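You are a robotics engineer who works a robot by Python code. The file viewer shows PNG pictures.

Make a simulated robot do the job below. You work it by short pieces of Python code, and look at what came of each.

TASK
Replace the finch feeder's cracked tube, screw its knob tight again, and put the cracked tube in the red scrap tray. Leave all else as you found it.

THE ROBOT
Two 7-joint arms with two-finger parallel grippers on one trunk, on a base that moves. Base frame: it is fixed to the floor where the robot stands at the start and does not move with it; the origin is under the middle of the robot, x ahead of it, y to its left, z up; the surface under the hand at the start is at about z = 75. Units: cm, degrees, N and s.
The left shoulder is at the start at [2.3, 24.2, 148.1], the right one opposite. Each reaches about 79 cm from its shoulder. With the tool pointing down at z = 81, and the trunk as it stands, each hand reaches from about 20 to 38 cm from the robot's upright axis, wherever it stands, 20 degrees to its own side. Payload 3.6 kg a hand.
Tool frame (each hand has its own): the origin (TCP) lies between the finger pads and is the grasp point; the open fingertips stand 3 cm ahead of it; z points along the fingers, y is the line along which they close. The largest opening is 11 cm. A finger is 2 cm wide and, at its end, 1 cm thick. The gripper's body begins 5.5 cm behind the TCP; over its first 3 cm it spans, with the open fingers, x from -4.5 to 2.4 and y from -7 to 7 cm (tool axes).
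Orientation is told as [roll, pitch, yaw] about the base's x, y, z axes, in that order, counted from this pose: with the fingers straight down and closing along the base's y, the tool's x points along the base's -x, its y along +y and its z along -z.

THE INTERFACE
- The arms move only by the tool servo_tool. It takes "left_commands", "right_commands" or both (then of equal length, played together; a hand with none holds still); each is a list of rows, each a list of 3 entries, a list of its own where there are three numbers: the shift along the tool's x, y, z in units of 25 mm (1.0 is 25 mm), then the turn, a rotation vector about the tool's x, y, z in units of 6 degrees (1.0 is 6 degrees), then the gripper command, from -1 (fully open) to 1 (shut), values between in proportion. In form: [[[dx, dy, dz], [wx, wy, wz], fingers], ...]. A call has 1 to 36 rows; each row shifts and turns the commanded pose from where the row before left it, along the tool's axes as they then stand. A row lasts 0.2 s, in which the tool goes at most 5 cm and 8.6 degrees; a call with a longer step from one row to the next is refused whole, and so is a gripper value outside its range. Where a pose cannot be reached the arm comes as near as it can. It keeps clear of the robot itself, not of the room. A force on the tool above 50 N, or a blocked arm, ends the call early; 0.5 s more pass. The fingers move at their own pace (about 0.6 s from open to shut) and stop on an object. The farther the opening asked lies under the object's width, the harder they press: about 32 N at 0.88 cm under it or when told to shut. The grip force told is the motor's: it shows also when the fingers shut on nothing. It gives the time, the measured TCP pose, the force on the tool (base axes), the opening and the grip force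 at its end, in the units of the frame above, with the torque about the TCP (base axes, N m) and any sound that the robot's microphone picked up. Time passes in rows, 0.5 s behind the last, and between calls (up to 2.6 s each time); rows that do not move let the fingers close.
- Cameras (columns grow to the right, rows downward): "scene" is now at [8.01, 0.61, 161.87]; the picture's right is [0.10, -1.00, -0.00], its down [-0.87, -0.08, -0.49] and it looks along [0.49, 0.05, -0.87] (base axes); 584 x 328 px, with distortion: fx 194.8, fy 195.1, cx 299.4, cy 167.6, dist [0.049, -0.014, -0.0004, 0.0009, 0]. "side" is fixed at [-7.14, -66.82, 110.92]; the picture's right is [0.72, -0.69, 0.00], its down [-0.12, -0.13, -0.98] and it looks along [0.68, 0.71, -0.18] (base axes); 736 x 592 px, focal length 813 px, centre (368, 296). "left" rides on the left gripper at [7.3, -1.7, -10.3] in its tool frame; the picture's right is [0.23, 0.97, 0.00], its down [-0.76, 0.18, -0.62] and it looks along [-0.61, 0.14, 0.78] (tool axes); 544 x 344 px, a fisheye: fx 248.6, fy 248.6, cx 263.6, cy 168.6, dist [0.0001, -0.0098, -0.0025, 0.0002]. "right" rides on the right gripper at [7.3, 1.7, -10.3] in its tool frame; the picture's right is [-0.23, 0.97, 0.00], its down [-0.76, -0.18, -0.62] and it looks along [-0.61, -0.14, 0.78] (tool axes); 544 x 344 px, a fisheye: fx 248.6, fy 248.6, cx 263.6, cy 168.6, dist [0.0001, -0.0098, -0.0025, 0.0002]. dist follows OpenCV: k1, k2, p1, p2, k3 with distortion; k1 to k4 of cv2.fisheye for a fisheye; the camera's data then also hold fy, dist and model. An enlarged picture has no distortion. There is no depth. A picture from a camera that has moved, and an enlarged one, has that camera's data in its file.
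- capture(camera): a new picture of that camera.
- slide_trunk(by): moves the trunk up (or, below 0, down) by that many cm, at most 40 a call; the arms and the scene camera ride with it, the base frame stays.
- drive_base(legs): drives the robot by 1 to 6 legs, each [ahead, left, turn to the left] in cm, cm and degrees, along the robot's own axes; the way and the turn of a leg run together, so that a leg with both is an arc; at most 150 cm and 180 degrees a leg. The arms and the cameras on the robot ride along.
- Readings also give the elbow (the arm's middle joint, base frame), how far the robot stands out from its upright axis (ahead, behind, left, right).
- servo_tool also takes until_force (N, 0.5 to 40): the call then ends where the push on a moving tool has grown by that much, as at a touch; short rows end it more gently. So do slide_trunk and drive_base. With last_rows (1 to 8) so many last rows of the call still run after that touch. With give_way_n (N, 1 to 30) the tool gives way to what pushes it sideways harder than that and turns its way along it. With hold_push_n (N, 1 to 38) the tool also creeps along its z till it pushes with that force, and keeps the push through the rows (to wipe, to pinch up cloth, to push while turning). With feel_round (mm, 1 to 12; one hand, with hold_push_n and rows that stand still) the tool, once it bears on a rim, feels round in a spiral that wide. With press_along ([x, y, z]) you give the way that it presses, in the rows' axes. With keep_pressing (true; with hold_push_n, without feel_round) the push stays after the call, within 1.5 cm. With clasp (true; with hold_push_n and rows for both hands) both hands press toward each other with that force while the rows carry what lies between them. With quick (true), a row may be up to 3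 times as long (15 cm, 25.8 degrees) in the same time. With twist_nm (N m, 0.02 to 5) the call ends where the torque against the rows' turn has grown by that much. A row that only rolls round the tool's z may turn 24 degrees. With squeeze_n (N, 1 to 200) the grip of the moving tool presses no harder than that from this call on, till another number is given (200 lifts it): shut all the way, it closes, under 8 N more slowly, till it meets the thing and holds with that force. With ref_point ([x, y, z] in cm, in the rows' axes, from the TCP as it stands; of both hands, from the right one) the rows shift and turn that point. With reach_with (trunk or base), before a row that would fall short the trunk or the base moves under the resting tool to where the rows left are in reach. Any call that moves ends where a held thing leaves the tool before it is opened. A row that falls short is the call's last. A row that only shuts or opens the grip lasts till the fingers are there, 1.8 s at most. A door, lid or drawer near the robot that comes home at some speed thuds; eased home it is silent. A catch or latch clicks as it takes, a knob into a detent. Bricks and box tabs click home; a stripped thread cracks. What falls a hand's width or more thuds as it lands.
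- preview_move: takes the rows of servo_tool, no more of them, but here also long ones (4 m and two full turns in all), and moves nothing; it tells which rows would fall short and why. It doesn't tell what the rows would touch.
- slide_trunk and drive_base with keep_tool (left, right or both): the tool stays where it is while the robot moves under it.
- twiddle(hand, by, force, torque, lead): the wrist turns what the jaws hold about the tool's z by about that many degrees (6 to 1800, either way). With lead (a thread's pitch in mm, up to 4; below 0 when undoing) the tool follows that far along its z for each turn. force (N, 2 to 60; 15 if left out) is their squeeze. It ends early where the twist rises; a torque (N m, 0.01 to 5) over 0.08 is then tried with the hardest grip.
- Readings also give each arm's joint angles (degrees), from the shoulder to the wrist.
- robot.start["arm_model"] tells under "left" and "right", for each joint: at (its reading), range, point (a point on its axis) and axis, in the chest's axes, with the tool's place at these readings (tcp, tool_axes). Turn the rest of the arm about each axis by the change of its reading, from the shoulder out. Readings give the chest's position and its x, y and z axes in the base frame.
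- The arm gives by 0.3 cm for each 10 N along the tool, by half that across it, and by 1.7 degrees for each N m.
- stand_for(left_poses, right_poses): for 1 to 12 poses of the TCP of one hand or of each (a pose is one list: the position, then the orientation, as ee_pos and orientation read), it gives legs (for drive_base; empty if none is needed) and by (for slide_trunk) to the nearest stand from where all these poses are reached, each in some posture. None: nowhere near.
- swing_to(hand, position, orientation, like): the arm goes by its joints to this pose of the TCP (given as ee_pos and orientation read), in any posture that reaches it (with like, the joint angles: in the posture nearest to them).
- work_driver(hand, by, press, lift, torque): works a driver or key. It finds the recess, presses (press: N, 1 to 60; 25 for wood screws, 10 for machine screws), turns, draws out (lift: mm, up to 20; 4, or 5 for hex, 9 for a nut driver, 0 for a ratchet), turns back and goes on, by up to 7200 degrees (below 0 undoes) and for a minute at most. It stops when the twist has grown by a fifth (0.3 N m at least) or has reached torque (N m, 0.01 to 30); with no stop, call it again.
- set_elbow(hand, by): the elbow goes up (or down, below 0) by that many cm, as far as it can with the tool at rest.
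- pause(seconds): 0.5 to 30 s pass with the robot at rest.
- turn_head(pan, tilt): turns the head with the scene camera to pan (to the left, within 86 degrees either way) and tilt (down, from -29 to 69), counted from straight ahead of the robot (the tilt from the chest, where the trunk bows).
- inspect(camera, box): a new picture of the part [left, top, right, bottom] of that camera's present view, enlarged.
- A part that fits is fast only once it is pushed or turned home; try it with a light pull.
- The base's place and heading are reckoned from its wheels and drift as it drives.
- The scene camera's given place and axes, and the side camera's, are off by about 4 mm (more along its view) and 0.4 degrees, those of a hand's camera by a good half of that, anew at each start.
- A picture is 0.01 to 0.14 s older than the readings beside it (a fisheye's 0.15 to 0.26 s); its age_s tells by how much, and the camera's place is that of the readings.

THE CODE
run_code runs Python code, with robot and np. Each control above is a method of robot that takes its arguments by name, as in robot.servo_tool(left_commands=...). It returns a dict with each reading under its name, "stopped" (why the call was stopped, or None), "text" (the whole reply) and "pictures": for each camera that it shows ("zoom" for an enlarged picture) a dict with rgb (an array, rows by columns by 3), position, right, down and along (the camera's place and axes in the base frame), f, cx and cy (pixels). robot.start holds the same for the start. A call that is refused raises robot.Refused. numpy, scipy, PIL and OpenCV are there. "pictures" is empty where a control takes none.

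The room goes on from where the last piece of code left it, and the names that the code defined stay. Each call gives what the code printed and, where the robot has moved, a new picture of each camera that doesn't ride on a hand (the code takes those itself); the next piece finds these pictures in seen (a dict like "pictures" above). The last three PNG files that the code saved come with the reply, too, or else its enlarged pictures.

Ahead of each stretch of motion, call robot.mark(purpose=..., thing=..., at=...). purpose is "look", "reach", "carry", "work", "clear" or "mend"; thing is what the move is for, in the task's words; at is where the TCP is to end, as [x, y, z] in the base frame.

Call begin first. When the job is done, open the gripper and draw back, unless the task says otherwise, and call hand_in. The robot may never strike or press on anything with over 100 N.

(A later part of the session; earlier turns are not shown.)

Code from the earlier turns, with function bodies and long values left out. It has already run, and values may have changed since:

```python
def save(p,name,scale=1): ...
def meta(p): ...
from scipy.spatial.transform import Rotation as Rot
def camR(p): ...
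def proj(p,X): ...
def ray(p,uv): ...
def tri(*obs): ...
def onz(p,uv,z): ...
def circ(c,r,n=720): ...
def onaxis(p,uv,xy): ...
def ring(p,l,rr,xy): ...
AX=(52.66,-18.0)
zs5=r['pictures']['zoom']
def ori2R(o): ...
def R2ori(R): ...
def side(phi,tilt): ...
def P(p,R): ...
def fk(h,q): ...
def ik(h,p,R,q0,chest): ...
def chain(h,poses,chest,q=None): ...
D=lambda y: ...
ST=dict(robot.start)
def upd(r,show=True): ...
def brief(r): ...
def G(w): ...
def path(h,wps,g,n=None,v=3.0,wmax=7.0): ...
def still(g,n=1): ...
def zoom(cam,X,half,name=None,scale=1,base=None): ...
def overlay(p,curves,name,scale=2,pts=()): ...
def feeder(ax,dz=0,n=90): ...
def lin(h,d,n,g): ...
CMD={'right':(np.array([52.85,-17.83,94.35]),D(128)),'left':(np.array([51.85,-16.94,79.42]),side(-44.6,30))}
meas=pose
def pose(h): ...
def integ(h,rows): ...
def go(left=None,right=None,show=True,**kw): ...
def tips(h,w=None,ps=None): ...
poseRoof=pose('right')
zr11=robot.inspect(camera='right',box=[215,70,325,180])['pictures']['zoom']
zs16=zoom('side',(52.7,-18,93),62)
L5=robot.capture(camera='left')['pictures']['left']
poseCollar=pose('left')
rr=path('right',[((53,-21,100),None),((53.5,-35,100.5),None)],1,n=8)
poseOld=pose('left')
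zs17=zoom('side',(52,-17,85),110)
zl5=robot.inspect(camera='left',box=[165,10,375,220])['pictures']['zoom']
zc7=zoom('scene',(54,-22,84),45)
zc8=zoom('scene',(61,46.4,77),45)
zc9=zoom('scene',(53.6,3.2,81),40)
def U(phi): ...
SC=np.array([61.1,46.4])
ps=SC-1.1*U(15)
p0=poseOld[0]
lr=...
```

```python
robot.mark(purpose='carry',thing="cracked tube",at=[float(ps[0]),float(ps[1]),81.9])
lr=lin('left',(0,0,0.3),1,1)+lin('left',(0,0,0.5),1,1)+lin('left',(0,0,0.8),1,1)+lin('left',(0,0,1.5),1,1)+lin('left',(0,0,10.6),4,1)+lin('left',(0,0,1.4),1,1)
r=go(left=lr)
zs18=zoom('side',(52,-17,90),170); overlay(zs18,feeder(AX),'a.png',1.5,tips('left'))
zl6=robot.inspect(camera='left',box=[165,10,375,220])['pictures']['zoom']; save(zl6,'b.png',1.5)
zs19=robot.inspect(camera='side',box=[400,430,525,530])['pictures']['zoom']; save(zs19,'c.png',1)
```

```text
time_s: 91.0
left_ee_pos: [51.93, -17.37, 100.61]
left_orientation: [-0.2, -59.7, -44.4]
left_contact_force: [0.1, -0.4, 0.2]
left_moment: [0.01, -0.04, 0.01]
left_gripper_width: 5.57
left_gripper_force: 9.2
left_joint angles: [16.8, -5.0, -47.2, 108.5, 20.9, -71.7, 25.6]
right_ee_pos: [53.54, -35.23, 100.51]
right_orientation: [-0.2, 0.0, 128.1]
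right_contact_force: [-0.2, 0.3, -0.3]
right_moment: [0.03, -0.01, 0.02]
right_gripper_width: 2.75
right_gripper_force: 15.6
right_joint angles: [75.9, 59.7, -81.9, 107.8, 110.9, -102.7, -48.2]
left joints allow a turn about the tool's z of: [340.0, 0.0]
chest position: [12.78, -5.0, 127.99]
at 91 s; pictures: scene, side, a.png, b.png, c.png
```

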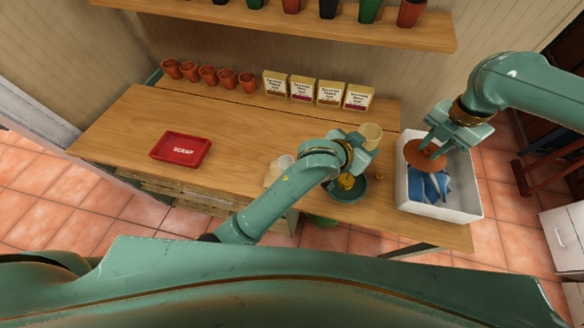

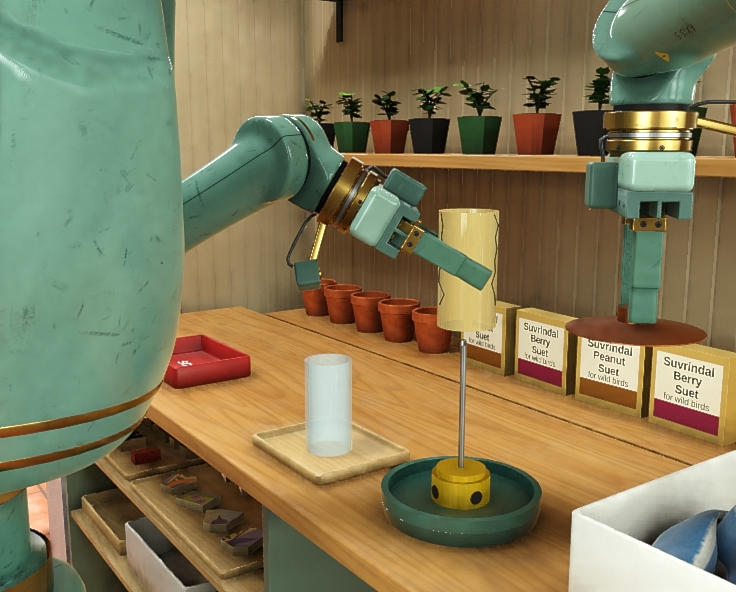

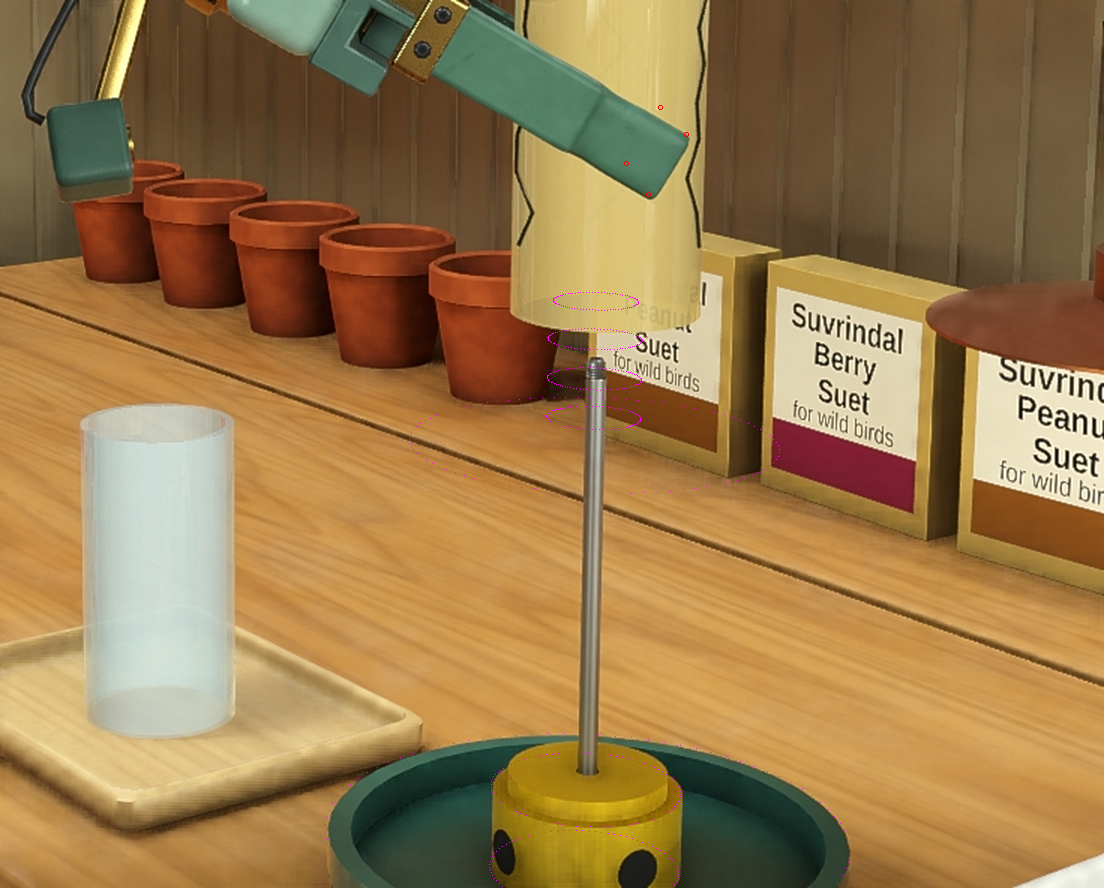

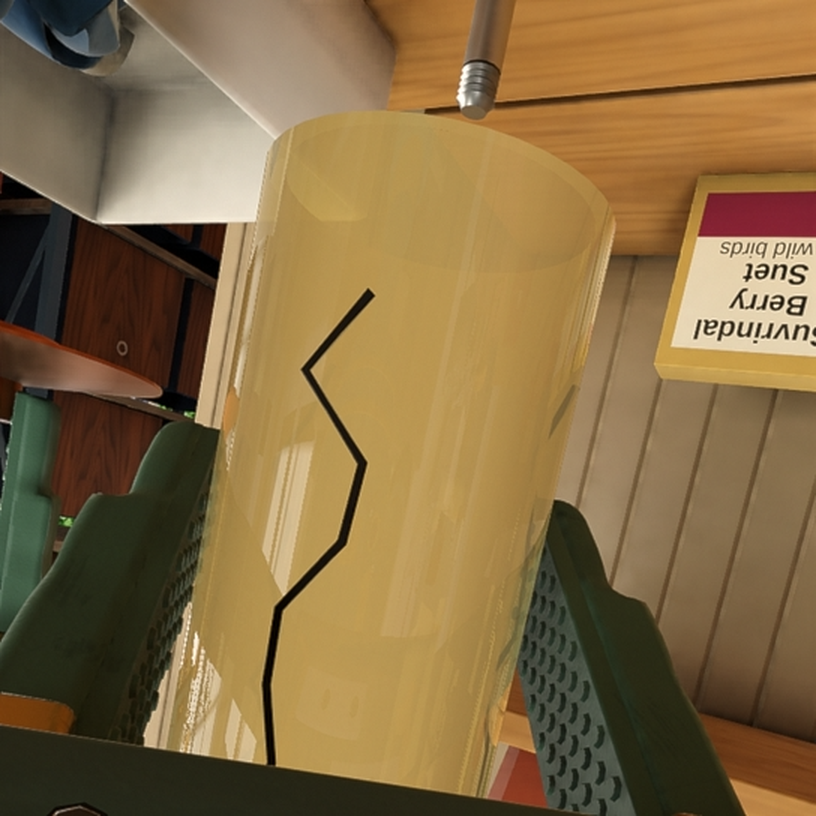

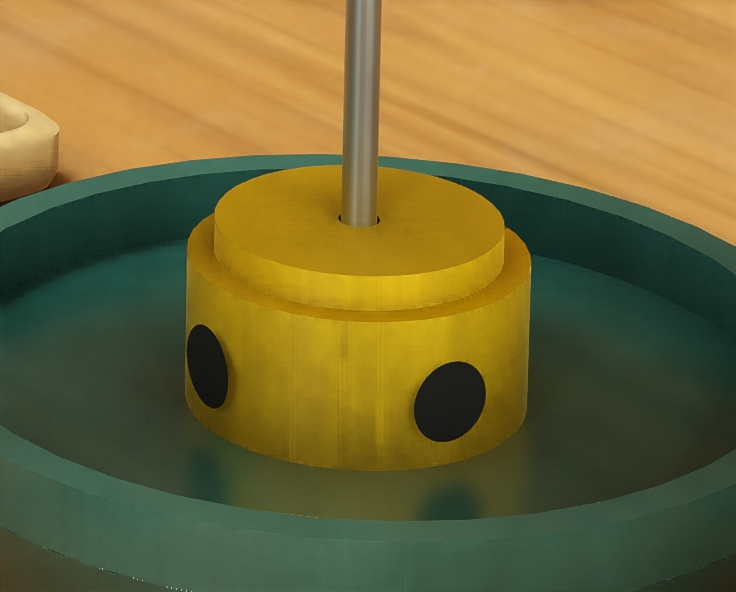

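```python
lr=path('left',[((52.3,-11,101),side(-40,30)),((55,12,99),side(-15,30)),((59.5,40,90),side(12,30)),(np.r_[ps,86],side(15,30)),(np.r_[ps,82.6],side(15,30))],1,v=3.3)
r=go(left=lr,show=False)
if not r['stopped']:
    r=go(left=lin('left',(0,0,-1.4),9,1),until_force=2.0)
zc10=zoom('scene',(60,46,81),50,'a.png',2)
L7=robot.capture(camera='left')['pictures']['left']; save(L7,'b.png',2)
```

```text
time_s: 98.8
left_ee_pos: [60.25, 46.11, 82.06]
left_orientation: [0.0, -59.7, 15.0]
left_contact_force: [-0.1, 0.0, -1.7]
left_moment: [0.01, 0.03, -0.01]
left_gripper_width: 5.57
left_gripper_force: 9.1
left_joint angles: [5.1, 32.1, -0.7, 71.4, 20.6, -18.2, 24.2]
right_ee_pos: [53.53, -35.21, 100.52]
right_orientation: [-0.2, 0.0, 128.1]
right_contact_force: [-0.1, 1.4, -1.1]
right_moment: [-0.01, 0.02, -0.02]
right_gripper_width: 2.75
right_gripper_force: 16.2
right_joint angles: [75.9, 59.7, -81.9, 107.7, 110.8, -102.7, -48.3]
left joints allow a turn about the tool's z of: [350.0, -290.0]
chest position: [12.76, -4.97, 128.03]
stopped in row 7 (left hand): the force on the tool changed by as much as was asked; the commanded pose now lies on the row's line, as far along as the tool got
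at 99 s; pictures: scene, side, a.png, b.png
```

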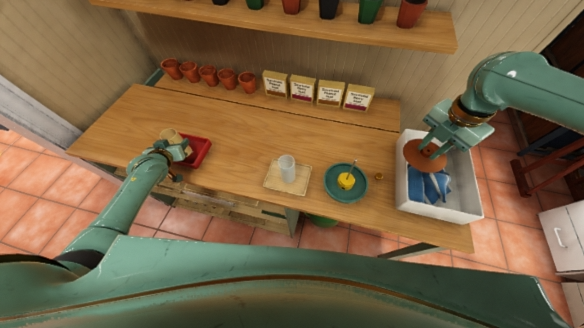

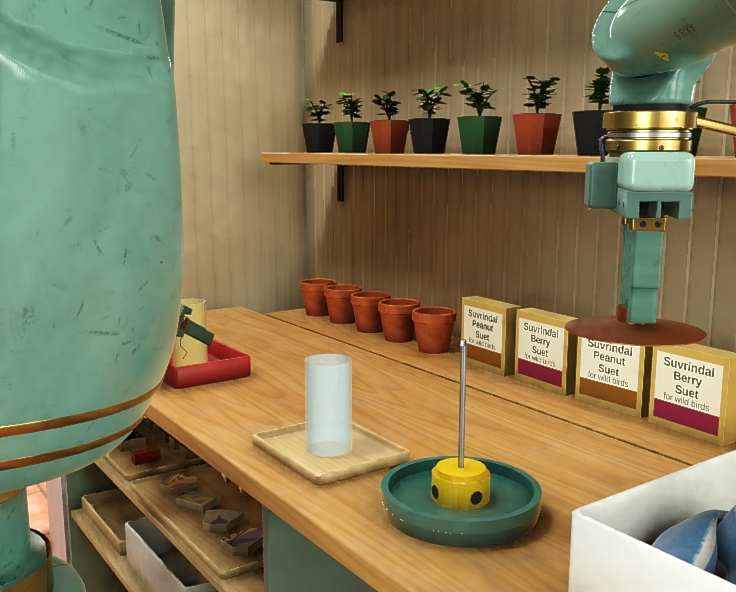

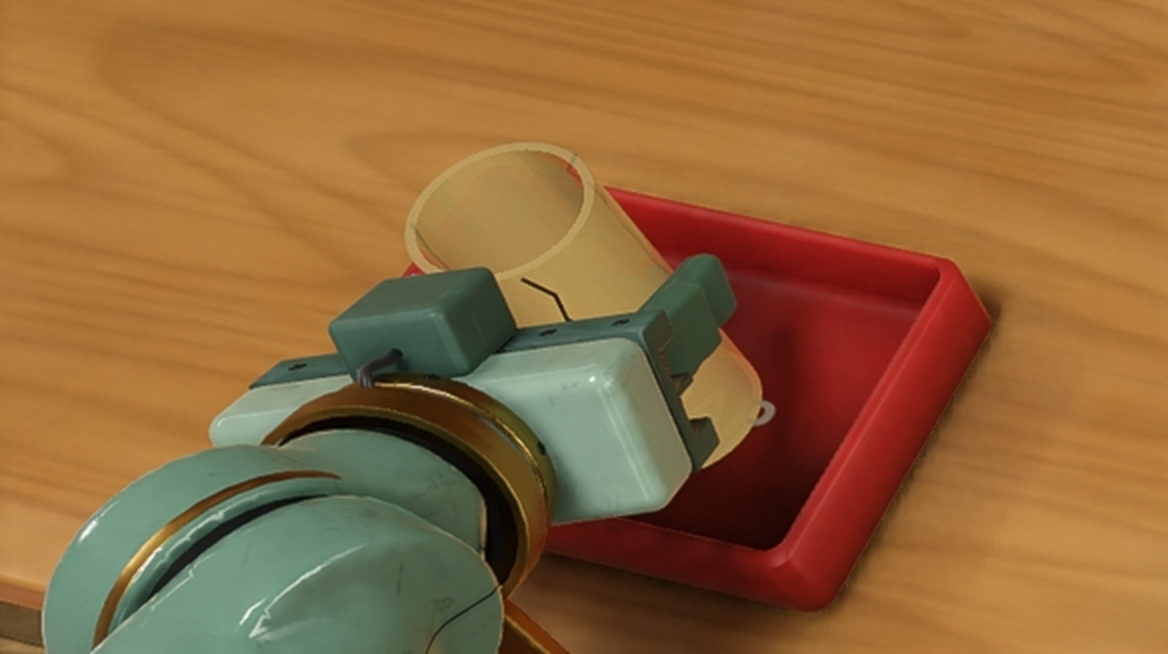

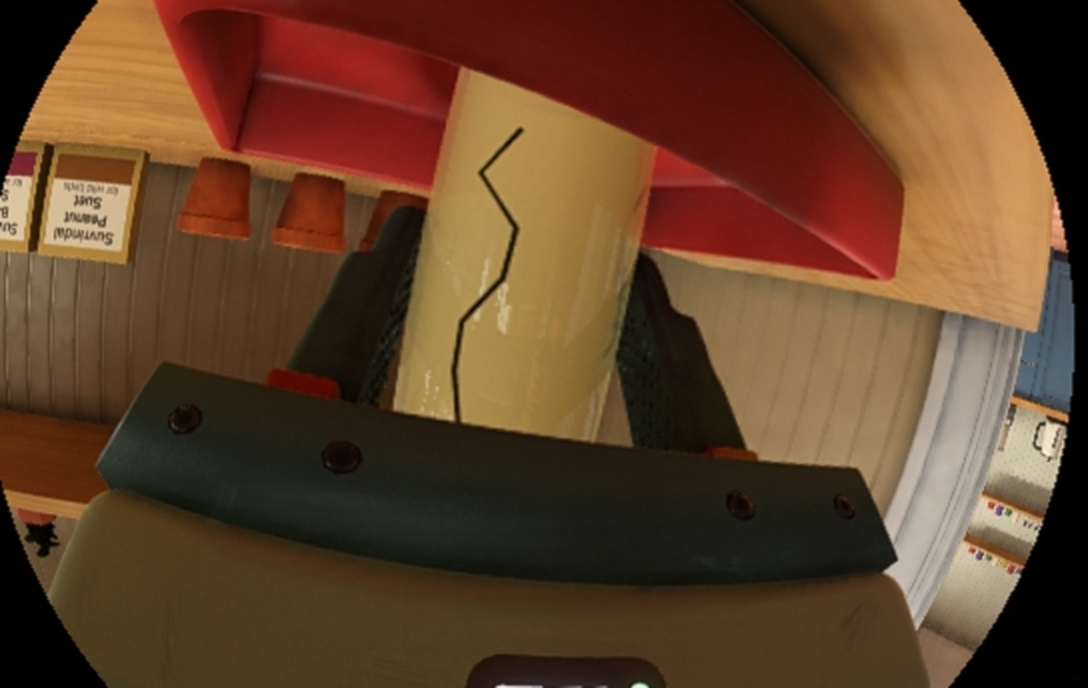

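```python
c=onz(zs5,(397,177),78.5); print('tray floor',onaxis(zs5,(400,250),c[:2]))
robot.mark(purpose='clear',thing="cracked tube",at=[54.3,44.5,85.5])
r=go(left=still(G(8.4),1),show=False)
NT=np.array([53.78,3.28]); Rn=side(-35,30)
pn=np.r_[NT-1.1*U(-35),81.95]; pre=pn-6.5*Rn[:,2]
p0,Ra=pose('left')
lr=path('left',[(p0-6.3*Ra[:,2],side(14,30)),((50,36,87),side(3,30)),((46.5,15,86.8),side(-28,30)),(pre,Rn)],G(8.4),v=3.0)
print(len(lr),robot.preview_move(left_commands=lr)['text'])
robot.mark(purpose='reach',thing="new tube",at=pn.tolist())
r=go(left=lr)
def tube(c,z0,n=90): return [circ((c[0],c[1],z0),2.8,n),circ((c[0],c[1],z0+11),2.8,n)]
zs20=zoom('side',(51,5,82),85); overlay(zs20,tube(NT,75.6),'a.png',1.5,tips('left'))
zc11=zoom('scene',(51,5,83),45); overlay(zc11,tube(NT,75.6),'b.png',2,tips('left'))
zl7=robot.inspect(camera='left',box=[165,10,375,220])['pictures']['zoom']; overlay(zl7,tube(NT,75.6),'c.png',1.5,tips('left'))
```

```text
tray floor [68.661 54.35  75.801]
17 every row is in reach
time_s: 103.3
left_ee_pos: [47.97, 7.09, 85.18]
left_orientation: [0.8, -60.0, -35.5]
left_contact_force: [-0.1, -0.3, -0.1]
left_moment: [0.0, -0.01, -0.01]
left_gripper_width: 8.45
left_gripper_force: 0.1
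left_joint angles: [-7.8, 28.9, -31.4, 111.4, 19.6, -29.2, 12.6]
right_ee_pos: [53.54, -35.2, 100.52]
right_orientation: [-0.2, 0.0, 128.1]
right_contact_force: [0.6, -0.3, -1.0]
right_moment: [0.01, 0.02, -0.02]
right_gripper_width: 2.75
right_gripper_force: 15.7
right_joint angles: [75.9, 59.7, -81.9, 107.7, 110.8, -102.6, -48.3]
left joints allow a turn about the tool's z of: [320.0, -120.0]
chest position: [12.76, -4.97, 128.03]
at 103 s; pictures: scene, side, a.png, b.png, c.png
```

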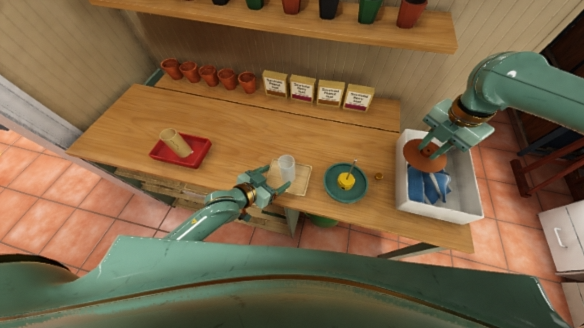

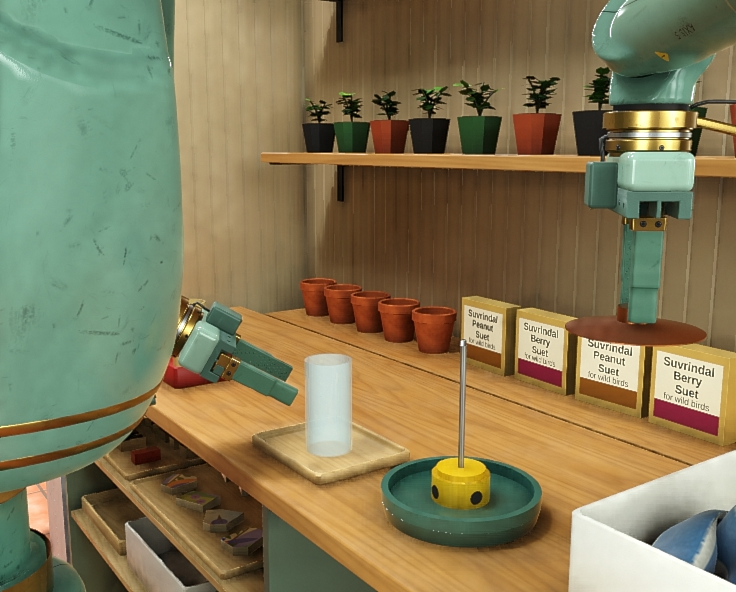

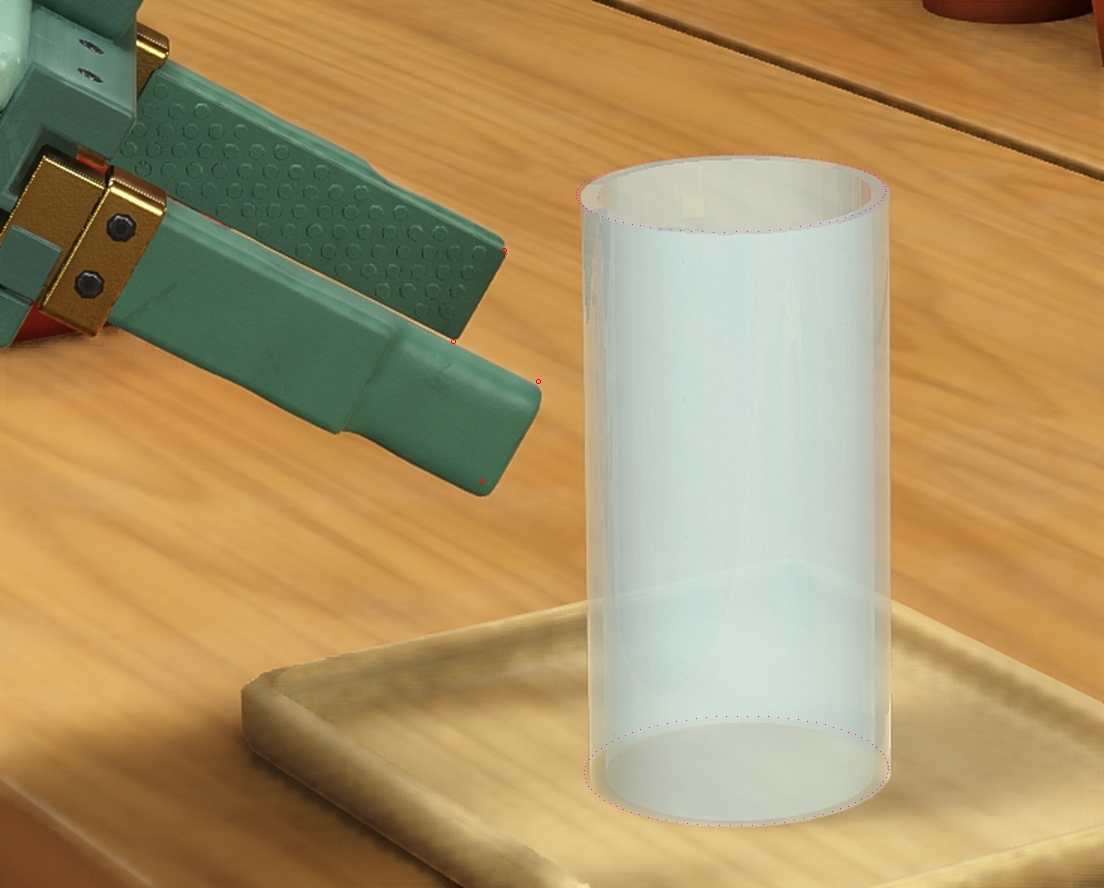

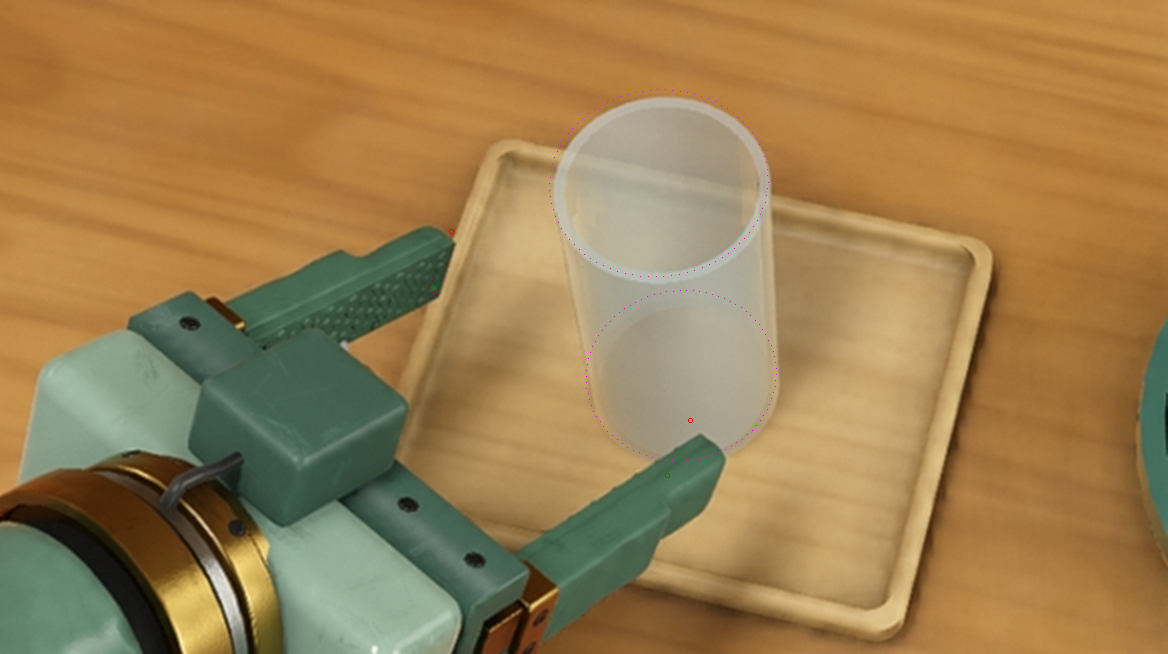

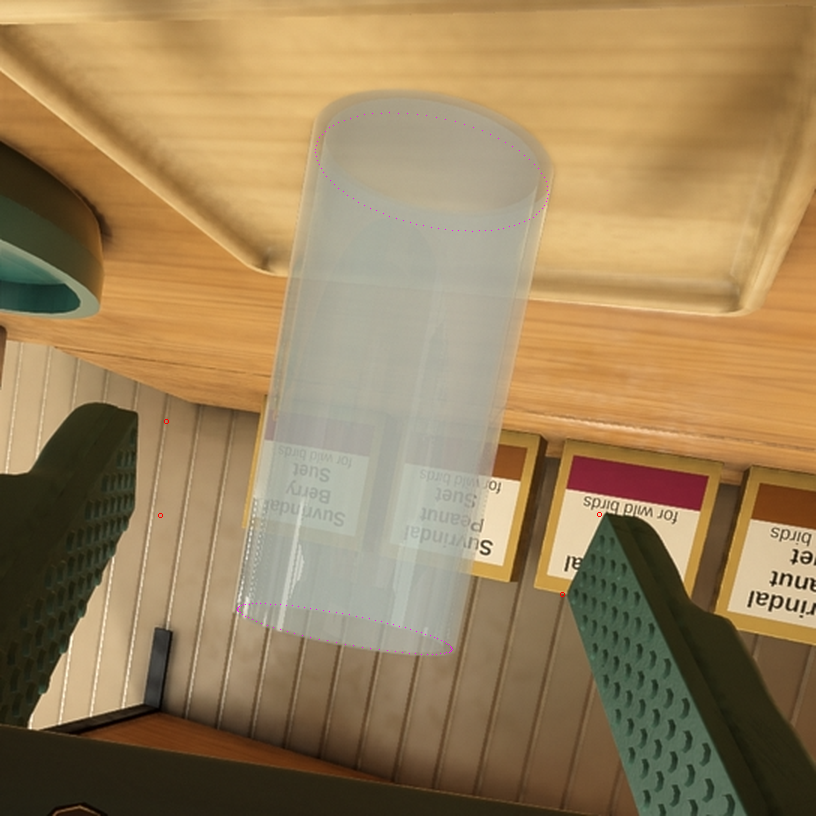

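```python
lr=path('left',[(pn+0.3*Rn[:,1]+np.r_[0.1*U(-35),0],Rn)],lambda s:G(8.4-1.2*s),n=5)
r=go(left=lr+still(1,1),squeeze_n=15)
zs21=zoom('side',(52,4,82),85); overlay(zs21,tube(NT,75.6),'a.png',1.5,tips('left'))
zl8=robot.inspect(camera='left',box=[165,10,375,220])['pictures']['zoom']; save(zl8,'b.png',1.5)
print(CMD['left'][0],poseOld[0])
```

```text
time_s: 106.1
left_ee_pos: [53.1, 4.05, 81.98]
left_orientation: [0.0, -59.9, -35.5]
left_contact_force: [0.4, 1.0, 1.2]
left_moment: [-0.01, -0.01, 0.02]
left_gripper_width: 5.53
left_gripper_force: 12.0
left_joint angles: [3.7, 22.8, -37.0, 95.9, 21.1, -25.0, 9.8]
right_ee_pos: [53.55, -35.21, 100.52]
right_orientation: [-0.2, 0.0, 128.1]
right_contact_force: [-0.7, 0.4, -1.2]
right_moment: [0.01, 0.01, -0.01]
right_gripper_width: 2.75
right_gripper_force: 16.2
right_joint angles: [75.9, 59.7, -81.9, 107.7, 110.8, -102.7, -48.3]
left joints allow a turn about the tool's z of: [320.0, -110.0]
chest position: [12.78, -4.98, 128.03]
[53.133  4.099 81.95 ] [ 51.9  -16.99  85.52]
at 106 s; pictures: scene, side, a.png, b.png
```

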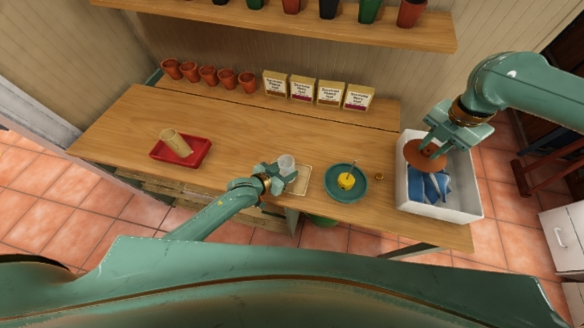

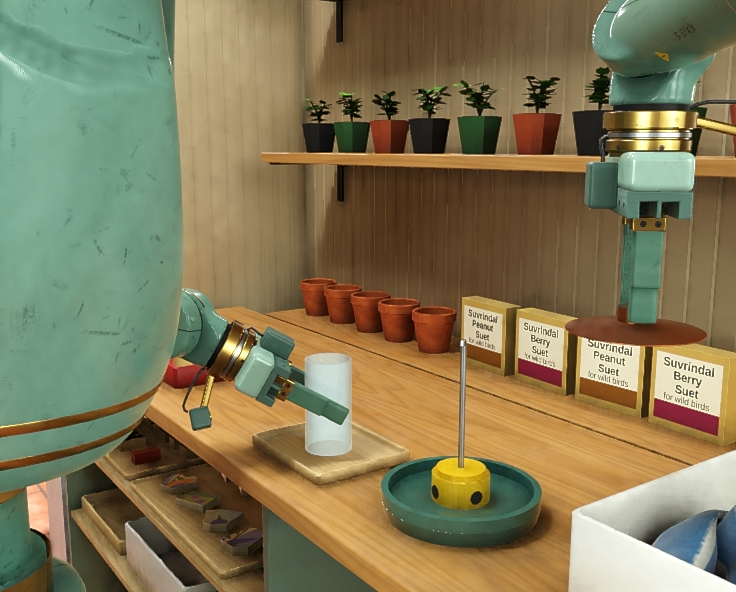

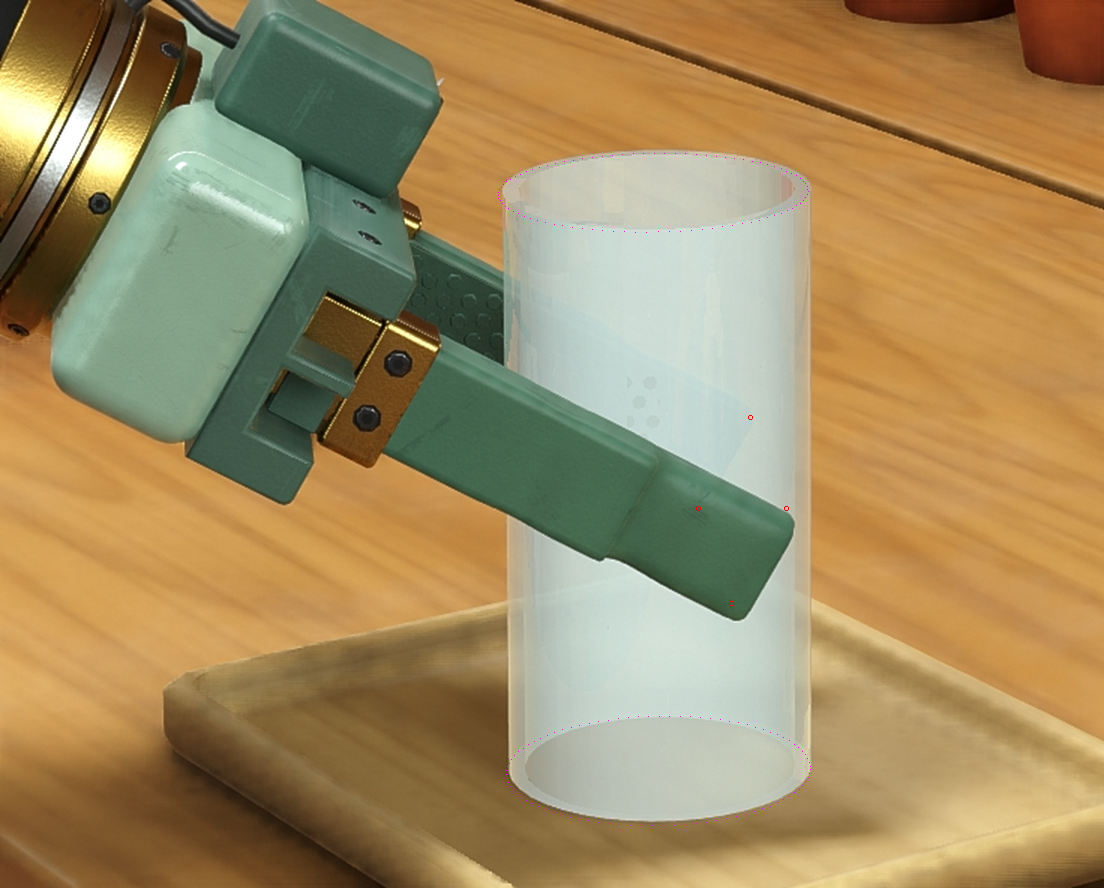

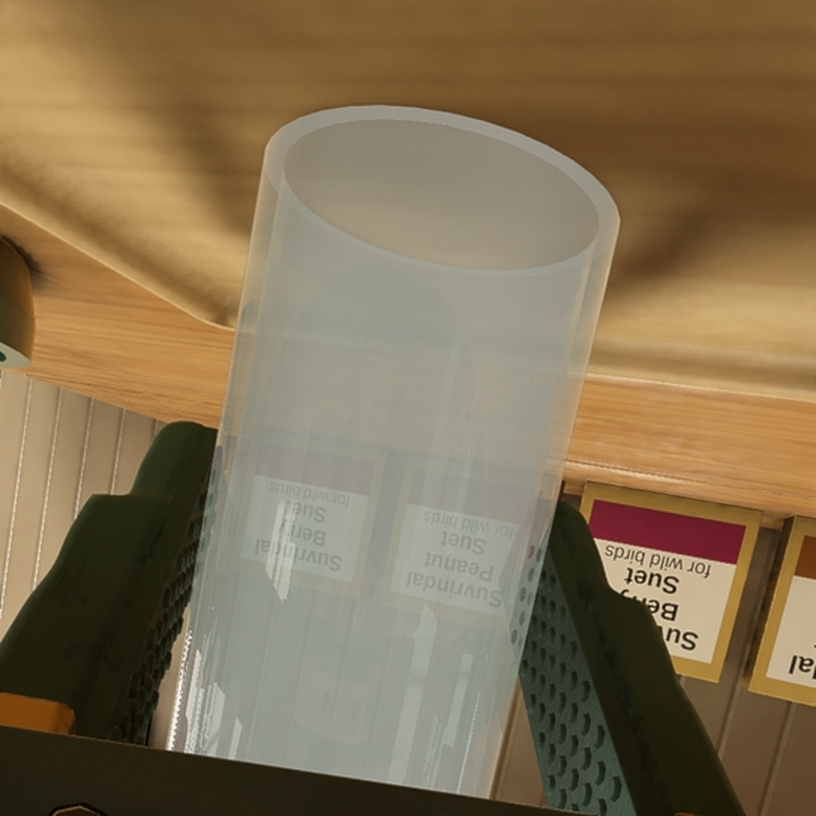

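```python
robot.mark(purpose='carry',thing="new tube",at=[52.0,-17.05,85.5])
p0=pose('left')[0]; pt=poseOld[0]+np.array([0.08,-0.03,0]); Ro=poseOld[1]
lr=path('left',[(p0+(0,0,3),None),((52.8,-0.5,96),side(-38,30)),((52.3,-9,101.3),side(-42,30)),(np.r_[pt[:2],101.2],Ro),(np.r_[pt[:2],98],Ro),(np.r_[pt[:2],86.9],Ro)],1,v=2.3)
print(len(lr),robot.preview_move(left_commands=lr)['text'])
r=go(left=lr)
zs22=robot.inspect(camera='side',box=[400,430,525,530])['pictures']['zoom']; save(zs22,'a.png',2)
zl9=robot.inspect(camera='left',box=[165,10,375,220])['pictures']['zoom']; save(zl9,'b.png',1.5)
zl10=robot.inspect(camera='left',box=[215,0,355,100])['pictures']['zoom']; save(zl10,'c.png',2)
```

```text
22 every row is in reach
time_s: 110.9
left_ee_pos: [51.8, -17.08, 86.47]
left_orientation: [-0.1, -60.3, -44.4]
left_contact_force: [0.2, -0.4, -0.7]
left_moment: [0.02, -0.01, -0.02]
left_gripper_width: 5.53
left_gripper_force: 12.8
left_joint angles: [13.5, -0.1, -50.9, 87.1, 7.0, -38.6, 21.4]
right_ee_pos: [53.55, -35.23, 100.51]
right_orientation: [-0.2, 0.0, 128.1]
right_contact_force: [-0.5, -0.1, -1.1]
right_moment: [-0.01, 0.02, -0.01]
right_gripper_width: 2.75
right_gripper_force: 15.9
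right_joint angles: [75.9, 59.7, -81.9, 107.7, 110.8, -102.7, -48.3]
left joints allow a turn about the tool's z of: [320.0, -20.0]
chest position: [12.79, -5.0, 128.03]
at 111 s; pictures: scene, side, a.png, b.png, c.png
```

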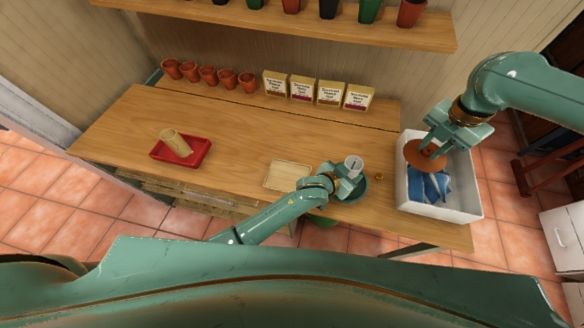

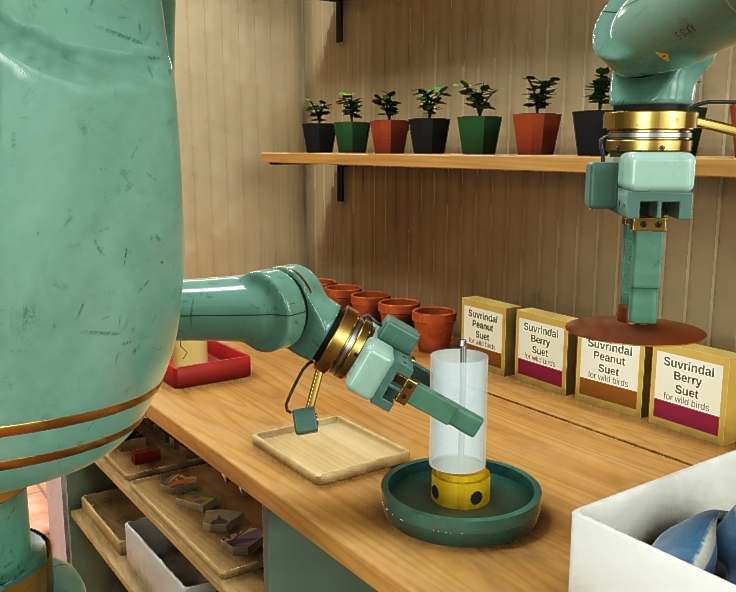

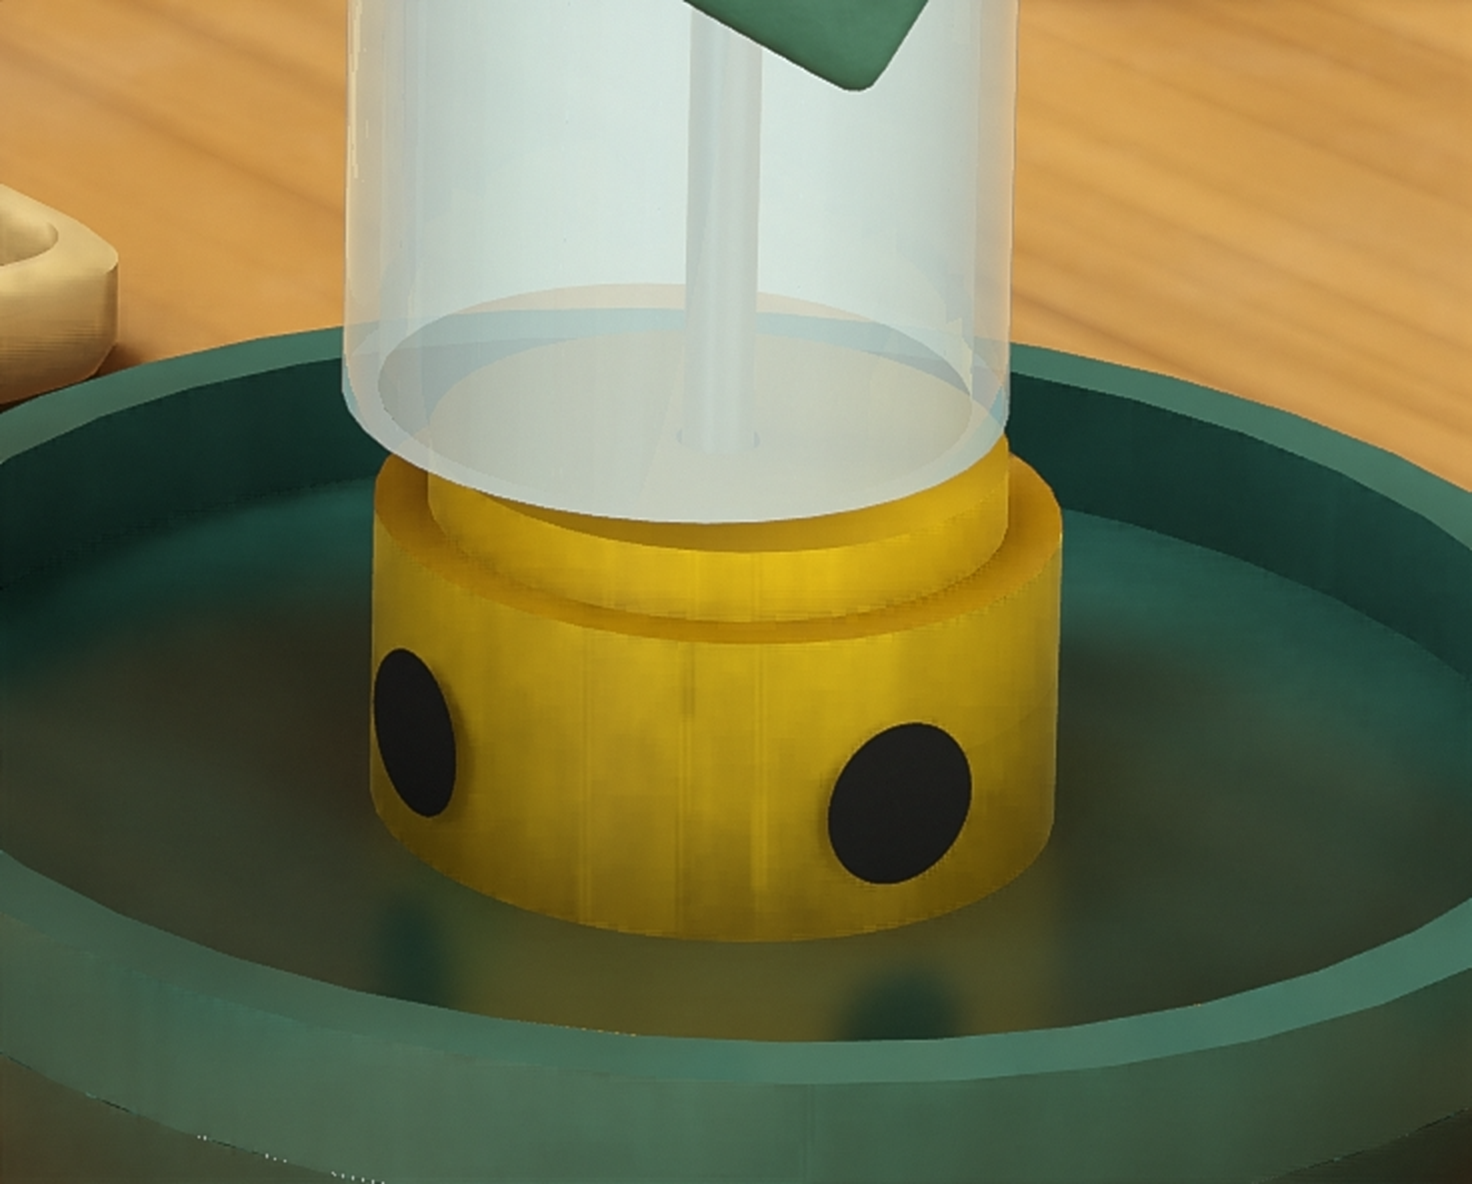

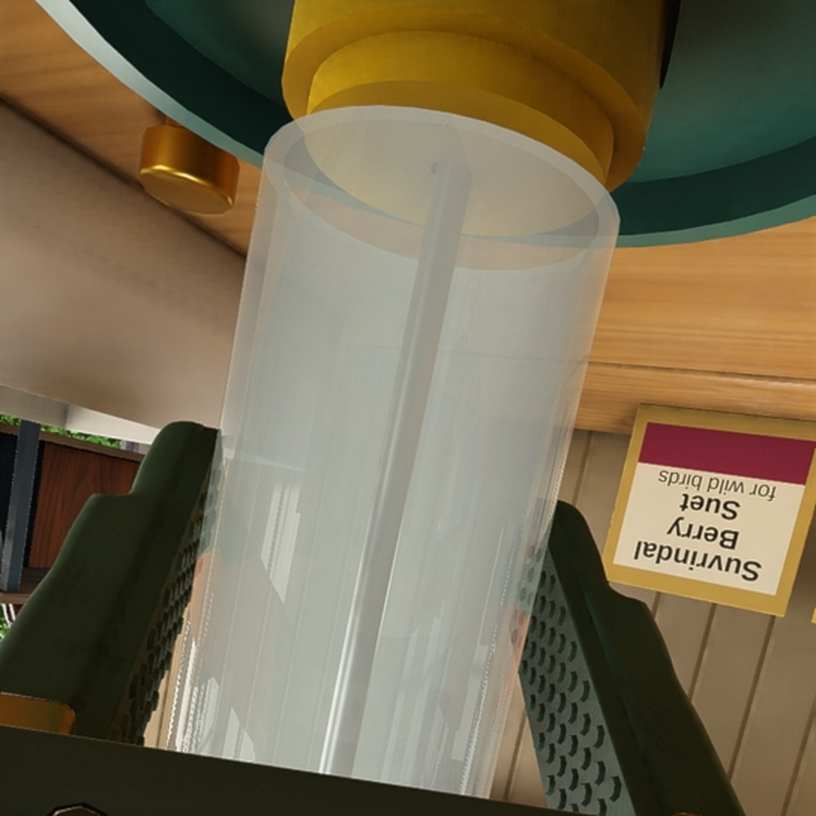

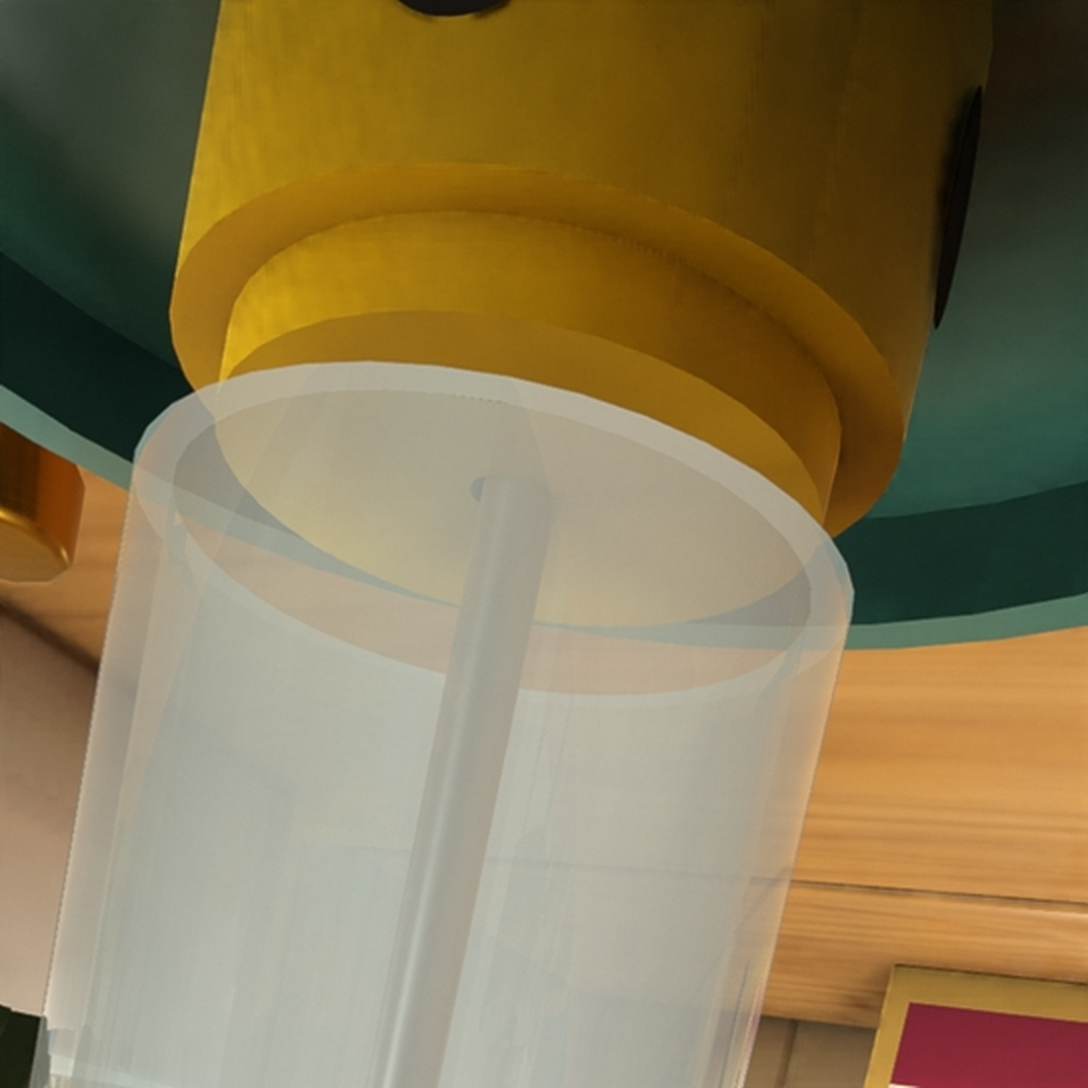

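```python
r=robot.inspect(camera='side',box=[400,430,525,530]); zs22=r['pictures']['zoom']; save(zs22,'a.png',2); print(r['text'])
zl10b=robot.inspect(camera='left',box=[215,0,355,100])['pictures']['zoom']; save(zl10b,'c.png',2)
print(zl10['position'],zl10b['position'])
```

```text
5.89 times; it has an f, cx and cy of its own
[41.56 -9.37 85.21] [41.56 -9.37 85.21]
at 111 s; pictures: a.png, c.png
```

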